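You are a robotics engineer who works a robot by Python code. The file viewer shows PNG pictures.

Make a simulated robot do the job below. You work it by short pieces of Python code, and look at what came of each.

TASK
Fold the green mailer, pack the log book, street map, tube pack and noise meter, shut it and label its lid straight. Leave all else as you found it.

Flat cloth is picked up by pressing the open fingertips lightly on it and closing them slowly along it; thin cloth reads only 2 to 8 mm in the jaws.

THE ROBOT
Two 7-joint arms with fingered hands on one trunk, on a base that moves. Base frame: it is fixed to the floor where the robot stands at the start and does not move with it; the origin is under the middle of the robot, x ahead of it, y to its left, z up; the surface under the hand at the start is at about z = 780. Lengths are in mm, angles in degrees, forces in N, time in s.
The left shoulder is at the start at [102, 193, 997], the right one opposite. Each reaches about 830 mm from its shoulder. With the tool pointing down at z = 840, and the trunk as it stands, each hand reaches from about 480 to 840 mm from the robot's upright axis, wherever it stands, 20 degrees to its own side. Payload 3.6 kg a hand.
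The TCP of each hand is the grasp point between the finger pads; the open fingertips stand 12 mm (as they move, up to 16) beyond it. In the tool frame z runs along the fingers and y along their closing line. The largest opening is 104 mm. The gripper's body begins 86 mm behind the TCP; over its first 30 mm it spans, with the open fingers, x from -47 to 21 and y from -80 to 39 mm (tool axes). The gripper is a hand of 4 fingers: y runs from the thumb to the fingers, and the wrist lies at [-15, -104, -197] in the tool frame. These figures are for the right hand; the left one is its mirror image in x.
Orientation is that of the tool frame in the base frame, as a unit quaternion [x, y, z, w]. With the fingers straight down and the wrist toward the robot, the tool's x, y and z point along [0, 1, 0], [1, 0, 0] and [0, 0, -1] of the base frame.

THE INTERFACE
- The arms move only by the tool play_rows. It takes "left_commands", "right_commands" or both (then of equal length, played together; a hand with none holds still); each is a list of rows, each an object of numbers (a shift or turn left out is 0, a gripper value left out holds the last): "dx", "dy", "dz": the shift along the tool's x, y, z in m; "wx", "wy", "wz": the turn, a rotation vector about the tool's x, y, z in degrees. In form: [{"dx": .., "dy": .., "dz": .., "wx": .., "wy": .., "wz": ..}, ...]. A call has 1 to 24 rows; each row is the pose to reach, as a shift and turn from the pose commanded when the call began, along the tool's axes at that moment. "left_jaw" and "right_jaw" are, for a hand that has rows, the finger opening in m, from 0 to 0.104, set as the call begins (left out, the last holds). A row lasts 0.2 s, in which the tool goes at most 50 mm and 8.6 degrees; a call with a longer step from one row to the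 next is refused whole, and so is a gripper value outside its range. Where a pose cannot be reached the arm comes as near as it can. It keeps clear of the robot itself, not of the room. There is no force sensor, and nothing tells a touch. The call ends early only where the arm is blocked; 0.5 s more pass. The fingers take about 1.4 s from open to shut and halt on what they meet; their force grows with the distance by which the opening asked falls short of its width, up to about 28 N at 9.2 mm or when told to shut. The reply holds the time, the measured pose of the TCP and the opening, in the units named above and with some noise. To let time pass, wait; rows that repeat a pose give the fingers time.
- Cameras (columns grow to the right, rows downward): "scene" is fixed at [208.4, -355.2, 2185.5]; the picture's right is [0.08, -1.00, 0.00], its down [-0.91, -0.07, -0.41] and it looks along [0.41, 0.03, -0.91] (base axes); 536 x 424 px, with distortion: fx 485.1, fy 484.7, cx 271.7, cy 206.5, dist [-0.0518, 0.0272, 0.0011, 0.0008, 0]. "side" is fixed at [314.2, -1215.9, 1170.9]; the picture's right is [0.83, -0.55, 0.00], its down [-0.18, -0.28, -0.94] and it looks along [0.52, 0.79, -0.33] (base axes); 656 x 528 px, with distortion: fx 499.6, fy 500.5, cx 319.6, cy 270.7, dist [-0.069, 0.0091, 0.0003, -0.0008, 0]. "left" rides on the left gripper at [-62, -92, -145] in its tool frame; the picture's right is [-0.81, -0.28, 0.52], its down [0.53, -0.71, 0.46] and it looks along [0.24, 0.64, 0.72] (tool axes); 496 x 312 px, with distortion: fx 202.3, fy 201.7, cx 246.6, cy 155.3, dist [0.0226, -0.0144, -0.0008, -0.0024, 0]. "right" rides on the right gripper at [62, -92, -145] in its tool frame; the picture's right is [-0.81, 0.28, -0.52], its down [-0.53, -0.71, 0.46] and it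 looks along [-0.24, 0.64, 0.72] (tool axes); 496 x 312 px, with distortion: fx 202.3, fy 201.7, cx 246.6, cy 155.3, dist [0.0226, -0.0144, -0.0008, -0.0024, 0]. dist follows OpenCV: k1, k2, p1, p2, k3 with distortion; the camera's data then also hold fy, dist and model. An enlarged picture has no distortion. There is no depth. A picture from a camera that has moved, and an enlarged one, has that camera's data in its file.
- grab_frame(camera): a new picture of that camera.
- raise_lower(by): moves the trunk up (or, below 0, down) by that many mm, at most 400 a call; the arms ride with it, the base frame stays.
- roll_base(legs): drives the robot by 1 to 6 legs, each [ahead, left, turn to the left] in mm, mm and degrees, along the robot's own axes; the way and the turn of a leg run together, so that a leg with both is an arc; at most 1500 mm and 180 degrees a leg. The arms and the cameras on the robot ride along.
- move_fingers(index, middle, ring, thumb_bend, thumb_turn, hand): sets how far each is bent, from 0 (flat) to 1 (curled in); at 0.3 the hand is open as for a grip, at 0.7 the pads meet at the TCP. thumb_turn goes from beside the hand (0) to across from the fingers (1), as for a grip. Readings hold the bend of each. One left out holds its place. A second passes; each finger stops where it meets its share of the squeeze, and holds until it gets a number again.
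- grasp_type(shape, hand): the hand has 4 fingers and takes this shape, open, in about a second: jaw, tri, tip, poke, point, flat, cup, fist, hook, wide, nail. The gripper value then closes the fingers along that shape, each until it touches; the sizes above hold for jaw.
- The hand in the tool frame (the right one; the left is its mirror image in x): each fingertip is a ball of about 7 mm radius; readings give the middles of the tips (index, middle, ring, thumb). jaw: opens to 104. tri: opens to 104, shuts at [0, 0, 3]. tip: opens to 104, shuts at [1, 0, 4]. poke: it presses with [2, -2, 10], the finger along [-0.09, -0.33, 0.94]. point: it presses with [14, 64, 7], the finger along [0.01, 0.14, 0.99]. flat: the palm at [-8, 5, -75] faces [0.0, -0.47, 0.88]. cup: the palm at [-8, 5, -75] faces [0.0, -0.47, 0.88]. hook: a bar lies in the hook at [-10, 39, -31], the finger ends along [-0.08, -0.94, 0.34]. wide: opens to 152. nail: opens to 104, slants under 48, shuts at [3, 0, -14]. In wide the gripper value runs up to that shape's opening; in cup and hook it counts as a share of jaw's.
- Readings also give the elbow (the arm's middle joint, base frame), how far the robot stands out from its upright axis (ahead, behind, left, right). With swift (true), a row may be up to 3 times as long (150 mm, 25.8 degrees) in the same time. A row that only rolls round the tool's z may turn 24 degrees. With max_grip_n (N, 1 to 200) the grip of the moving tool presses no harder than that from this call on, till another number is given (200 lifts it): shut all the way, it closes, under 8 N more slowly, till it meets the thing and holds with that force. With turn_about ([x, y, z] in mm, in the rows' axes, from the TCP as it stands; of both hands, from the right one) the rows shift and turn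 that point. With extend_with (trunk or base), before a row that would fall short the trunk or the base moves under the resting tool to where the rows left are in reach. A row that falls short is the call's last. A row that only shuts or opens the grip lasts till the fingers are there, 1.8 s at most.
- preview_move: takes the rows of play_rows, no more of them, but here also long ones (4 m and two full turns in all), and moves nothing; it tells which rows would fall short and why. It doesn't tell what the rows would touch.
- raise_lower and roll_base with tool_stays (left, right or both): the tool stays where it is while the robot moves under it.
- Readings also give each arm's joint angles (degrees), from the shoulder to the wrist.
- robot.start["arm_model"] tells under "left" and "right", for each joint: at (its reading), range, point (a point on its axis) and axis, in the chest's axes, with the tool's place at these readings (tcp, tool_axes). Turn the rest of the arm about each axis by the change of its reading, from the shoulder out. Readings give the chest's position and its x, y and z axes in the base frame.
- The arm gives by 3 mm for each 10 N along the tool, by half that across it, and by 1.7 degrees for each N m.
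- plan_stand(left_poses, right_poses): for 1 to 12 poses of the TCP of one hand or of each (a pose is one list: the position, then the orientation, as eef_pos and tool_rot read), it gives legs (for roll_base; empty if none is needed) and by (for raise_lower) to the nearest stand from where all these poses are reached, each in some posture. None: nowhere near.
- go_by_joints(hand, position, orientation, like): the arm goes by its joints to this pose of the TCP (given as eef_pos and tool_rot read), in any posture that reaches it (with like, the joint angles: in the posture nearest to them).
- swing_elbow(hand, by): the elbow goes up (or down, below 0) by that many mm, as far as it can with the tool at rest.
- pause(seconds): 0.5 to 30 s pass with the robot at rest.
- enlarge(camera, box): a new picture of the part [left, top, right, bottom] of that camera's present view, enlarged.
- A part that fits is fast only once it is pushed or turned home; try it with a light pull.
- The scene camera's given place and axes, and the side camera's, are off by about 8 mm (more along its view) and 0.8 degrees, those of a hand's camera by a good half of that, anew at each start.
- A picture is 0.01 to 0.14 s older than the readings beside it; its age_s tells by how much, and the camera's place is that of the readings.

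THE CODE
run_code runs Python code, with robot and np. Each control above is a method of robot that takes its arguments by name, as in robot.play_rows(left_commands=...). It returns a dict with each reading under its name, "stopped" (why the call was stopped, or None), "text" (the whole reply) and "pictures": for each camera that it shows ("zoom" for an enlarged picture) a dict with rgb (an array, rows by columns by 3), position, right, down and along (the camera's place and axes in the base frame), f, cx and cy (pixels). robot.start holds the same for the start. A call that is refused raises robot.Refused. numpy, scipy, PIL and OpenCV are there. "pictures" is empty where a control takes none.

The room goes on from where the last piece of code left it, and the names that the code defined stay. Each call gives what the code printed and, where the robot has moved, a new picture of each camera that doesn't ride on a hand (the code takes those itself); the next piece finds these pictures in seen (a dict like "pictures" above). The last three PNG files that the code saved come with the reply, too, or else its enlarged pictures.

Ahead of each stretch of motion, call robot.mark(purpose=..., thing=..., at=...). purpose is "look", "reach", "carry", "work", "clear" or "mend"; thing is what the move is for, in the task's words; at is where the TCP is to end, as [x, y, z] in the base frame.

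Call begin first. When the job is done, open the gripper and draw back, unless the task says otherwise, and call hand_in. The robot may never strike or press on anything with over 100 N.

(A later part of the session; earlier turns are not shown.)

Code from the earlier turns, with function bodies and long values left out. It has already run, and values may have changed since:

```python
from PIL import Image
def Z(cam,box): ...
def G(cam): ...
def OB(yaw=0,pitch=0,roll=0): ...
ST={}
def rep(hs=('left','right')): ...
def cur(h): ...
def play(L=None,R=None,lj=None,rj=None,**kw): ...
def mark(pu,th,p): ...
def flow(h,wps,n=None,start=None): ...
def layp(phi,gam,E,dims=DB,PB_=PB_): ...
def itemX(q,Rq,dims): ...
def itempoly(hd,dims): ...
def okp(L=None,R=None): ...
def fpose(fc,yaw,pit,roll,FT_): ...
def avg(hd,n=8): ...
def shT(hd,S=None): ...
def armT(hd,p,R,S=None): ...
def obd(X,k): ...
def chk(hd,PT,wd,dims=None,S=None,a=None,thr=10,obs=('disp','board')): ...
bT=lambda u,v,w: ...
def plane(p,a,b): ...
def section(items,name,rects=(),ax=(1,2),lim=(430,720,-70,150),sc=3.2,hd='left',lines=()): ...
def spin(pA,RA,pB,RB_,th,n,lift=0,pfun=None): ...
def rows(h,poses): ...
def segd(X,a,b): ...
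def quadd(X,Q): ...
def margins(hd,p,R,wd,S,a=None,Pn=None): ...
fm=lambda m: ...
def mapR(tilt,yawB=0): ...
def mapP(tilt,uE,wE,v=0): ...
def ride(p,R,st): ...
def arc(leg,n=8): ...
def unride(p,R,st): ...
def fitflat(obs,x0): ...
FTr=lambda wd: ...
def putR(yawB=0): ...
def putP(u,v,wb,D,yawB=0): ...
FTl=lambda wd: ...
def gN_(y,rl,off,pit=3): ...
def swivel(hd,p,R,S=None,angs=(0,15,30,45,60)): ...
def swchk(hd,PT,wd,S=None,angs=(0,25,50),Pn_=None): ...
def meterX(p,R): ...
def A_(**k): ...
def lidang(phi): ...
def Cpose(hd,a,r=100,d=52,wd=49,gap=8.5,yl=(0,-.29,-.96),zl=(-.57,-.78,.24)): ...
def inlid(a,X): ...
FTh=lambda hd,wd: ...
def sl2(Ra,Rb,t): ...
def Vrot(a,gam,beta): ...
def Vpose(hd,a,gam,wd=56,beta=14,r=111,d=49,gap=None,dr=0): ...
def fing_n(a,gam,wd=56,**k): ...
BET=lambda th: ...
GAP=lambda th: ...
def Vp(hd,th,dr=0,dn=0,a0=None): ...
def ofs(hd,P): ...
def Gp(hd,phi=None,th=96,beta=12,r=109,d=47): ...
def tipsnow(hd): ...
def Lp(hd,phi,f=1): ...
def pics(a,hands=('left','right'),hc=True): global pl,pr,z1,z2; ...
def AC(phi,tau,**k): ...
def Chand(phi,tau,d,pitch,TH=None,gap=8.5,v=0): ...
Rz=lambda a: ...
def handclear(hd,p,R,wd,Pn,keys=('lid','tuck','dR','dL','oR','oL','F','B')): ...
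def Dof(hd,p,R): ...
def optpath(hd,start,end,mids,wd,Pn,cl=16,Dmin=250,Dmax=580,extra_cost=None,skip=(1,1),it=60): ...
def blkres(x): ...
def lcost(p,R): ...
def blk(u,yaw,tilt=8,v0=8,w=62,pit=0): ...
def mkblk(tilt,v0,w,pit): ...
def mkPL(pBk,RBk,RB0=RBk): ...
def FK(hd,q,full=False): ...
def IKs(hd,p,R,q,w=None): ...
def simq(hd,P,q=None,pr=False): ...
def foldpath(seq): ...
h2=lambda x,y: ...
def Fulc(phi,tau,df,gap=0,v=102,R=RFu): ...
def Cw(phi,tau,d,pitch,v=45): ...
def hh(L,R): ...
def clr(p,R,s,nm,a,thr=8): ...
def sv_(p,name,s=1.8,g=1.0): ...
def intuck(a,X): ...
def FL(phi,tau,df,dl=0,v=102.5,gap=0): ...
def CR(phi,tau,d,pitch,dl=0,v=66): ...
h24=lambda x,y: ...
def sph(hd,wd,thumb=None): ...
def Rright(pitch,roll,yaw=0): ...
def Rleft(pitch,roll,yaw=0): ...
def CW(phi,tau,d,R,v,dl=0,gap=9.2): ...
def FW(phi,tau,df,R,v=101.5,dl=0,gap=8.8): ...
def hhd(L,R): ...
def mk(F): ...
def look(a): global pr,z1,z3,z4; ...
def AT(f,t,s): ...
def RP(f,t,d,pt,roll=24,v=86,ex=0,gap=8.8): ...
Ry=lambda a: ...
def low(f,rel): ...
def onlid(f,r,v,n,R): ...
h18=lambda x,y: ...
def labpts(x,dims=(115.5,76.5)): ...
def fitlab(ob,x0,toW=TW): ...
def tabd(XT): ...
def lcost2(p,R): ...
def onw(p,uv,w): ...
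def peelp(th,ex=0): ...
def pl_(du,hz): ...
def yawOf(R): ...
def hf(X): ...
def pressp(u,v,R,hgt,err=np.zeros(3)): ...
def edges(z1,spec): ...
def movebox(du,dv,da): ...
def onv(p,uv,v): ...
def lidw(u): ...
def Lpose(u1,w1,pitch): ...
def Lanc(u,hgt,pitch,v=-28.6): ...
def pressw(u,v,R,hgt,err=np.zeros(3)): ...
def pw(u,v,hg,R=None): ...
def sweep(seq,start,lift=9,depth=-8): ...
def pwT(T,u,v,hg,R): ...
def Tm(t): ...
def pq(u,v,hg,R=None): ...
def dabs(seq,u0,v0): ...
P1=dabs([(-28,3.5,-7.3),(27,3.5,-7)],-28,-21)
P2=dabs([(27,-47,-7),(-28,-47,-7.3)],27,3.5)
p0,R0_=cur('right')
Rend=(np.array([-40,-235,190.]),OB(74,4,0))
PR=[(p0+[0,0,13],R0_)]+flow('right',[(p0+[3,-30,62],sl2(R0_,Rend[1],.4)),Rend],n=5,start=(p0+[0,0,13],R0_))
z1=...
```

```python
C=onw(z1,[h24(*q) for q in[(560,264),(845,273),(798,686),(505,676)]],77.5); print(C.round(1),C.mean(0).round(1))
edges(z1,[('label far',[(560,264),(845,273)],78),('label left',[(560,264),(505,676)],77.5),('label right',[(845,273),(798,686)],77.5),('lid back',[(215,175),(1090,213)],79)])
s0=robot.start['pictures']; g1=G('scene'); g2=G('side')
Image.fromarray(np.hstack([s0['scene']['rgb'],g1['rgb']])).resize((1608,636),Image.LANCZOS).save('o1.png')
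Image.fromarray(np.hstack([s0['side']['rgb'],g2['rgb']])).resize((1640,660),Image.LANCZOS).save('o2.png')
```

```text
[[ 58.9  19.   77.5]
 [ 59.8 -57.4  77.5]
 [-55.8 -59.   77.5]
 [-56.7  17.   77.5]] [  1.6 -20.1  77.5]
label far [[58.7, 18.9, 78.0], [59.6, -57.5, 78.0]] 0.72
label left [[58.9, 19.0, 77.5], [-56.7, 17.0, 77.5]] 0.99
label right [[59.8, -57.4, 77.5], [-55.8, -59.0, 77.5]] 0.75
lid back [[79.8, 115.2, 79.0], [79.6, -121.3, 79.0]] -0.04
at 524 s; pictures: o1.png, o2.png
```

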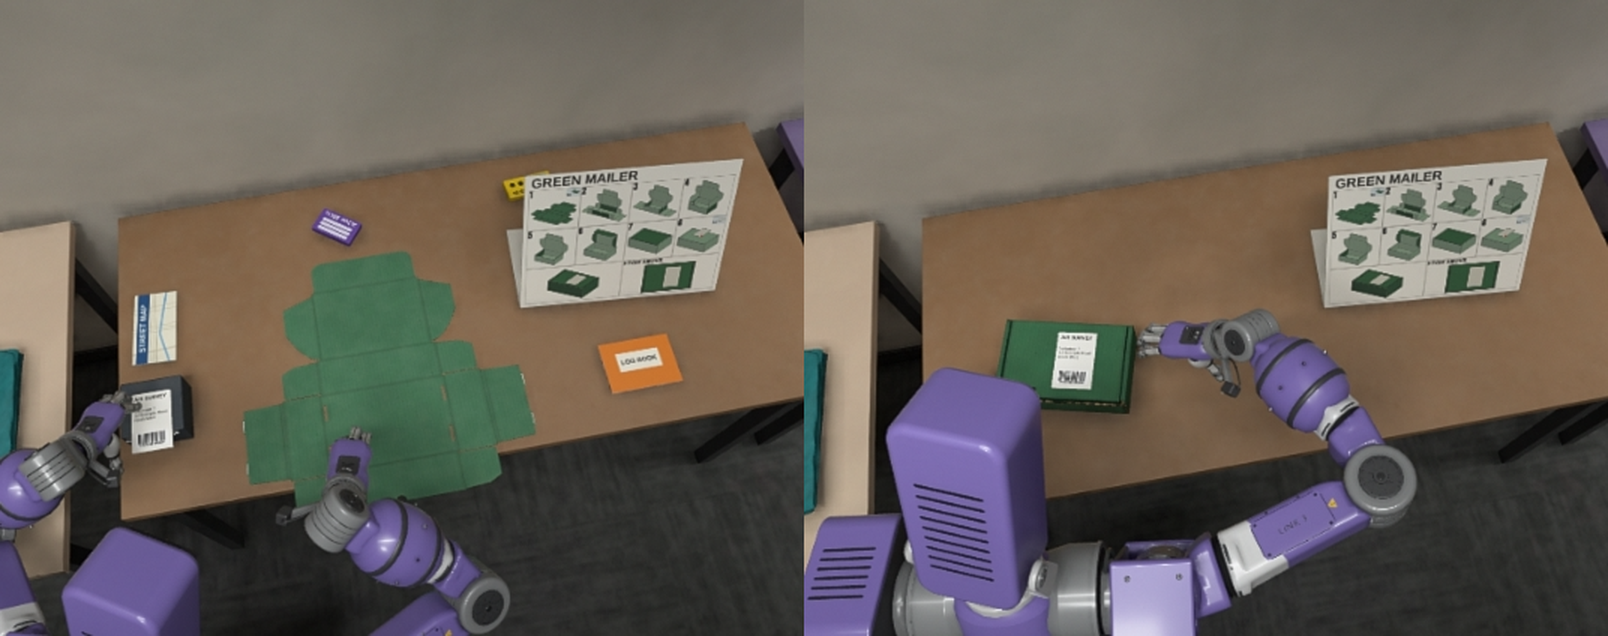

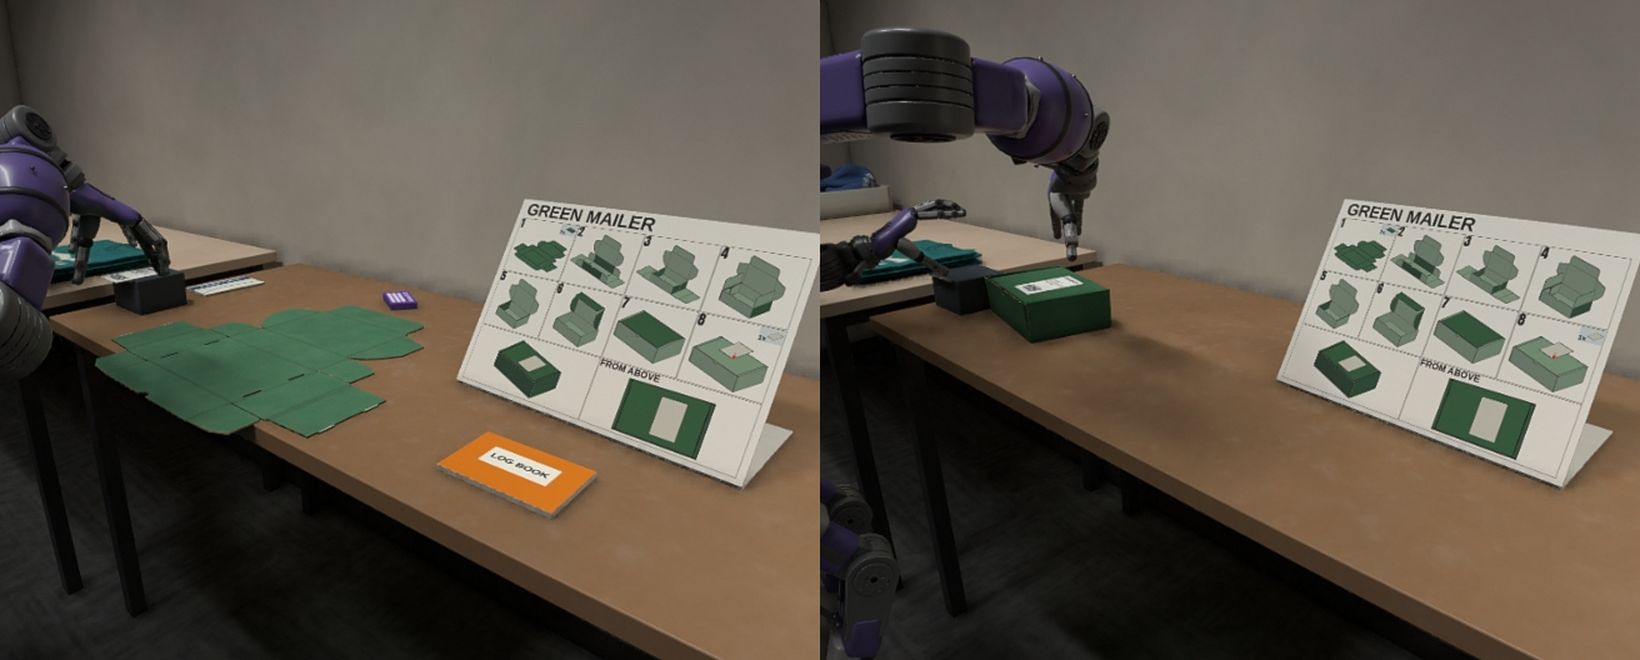

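Request:
hand_in()

```text
Handed in.
```

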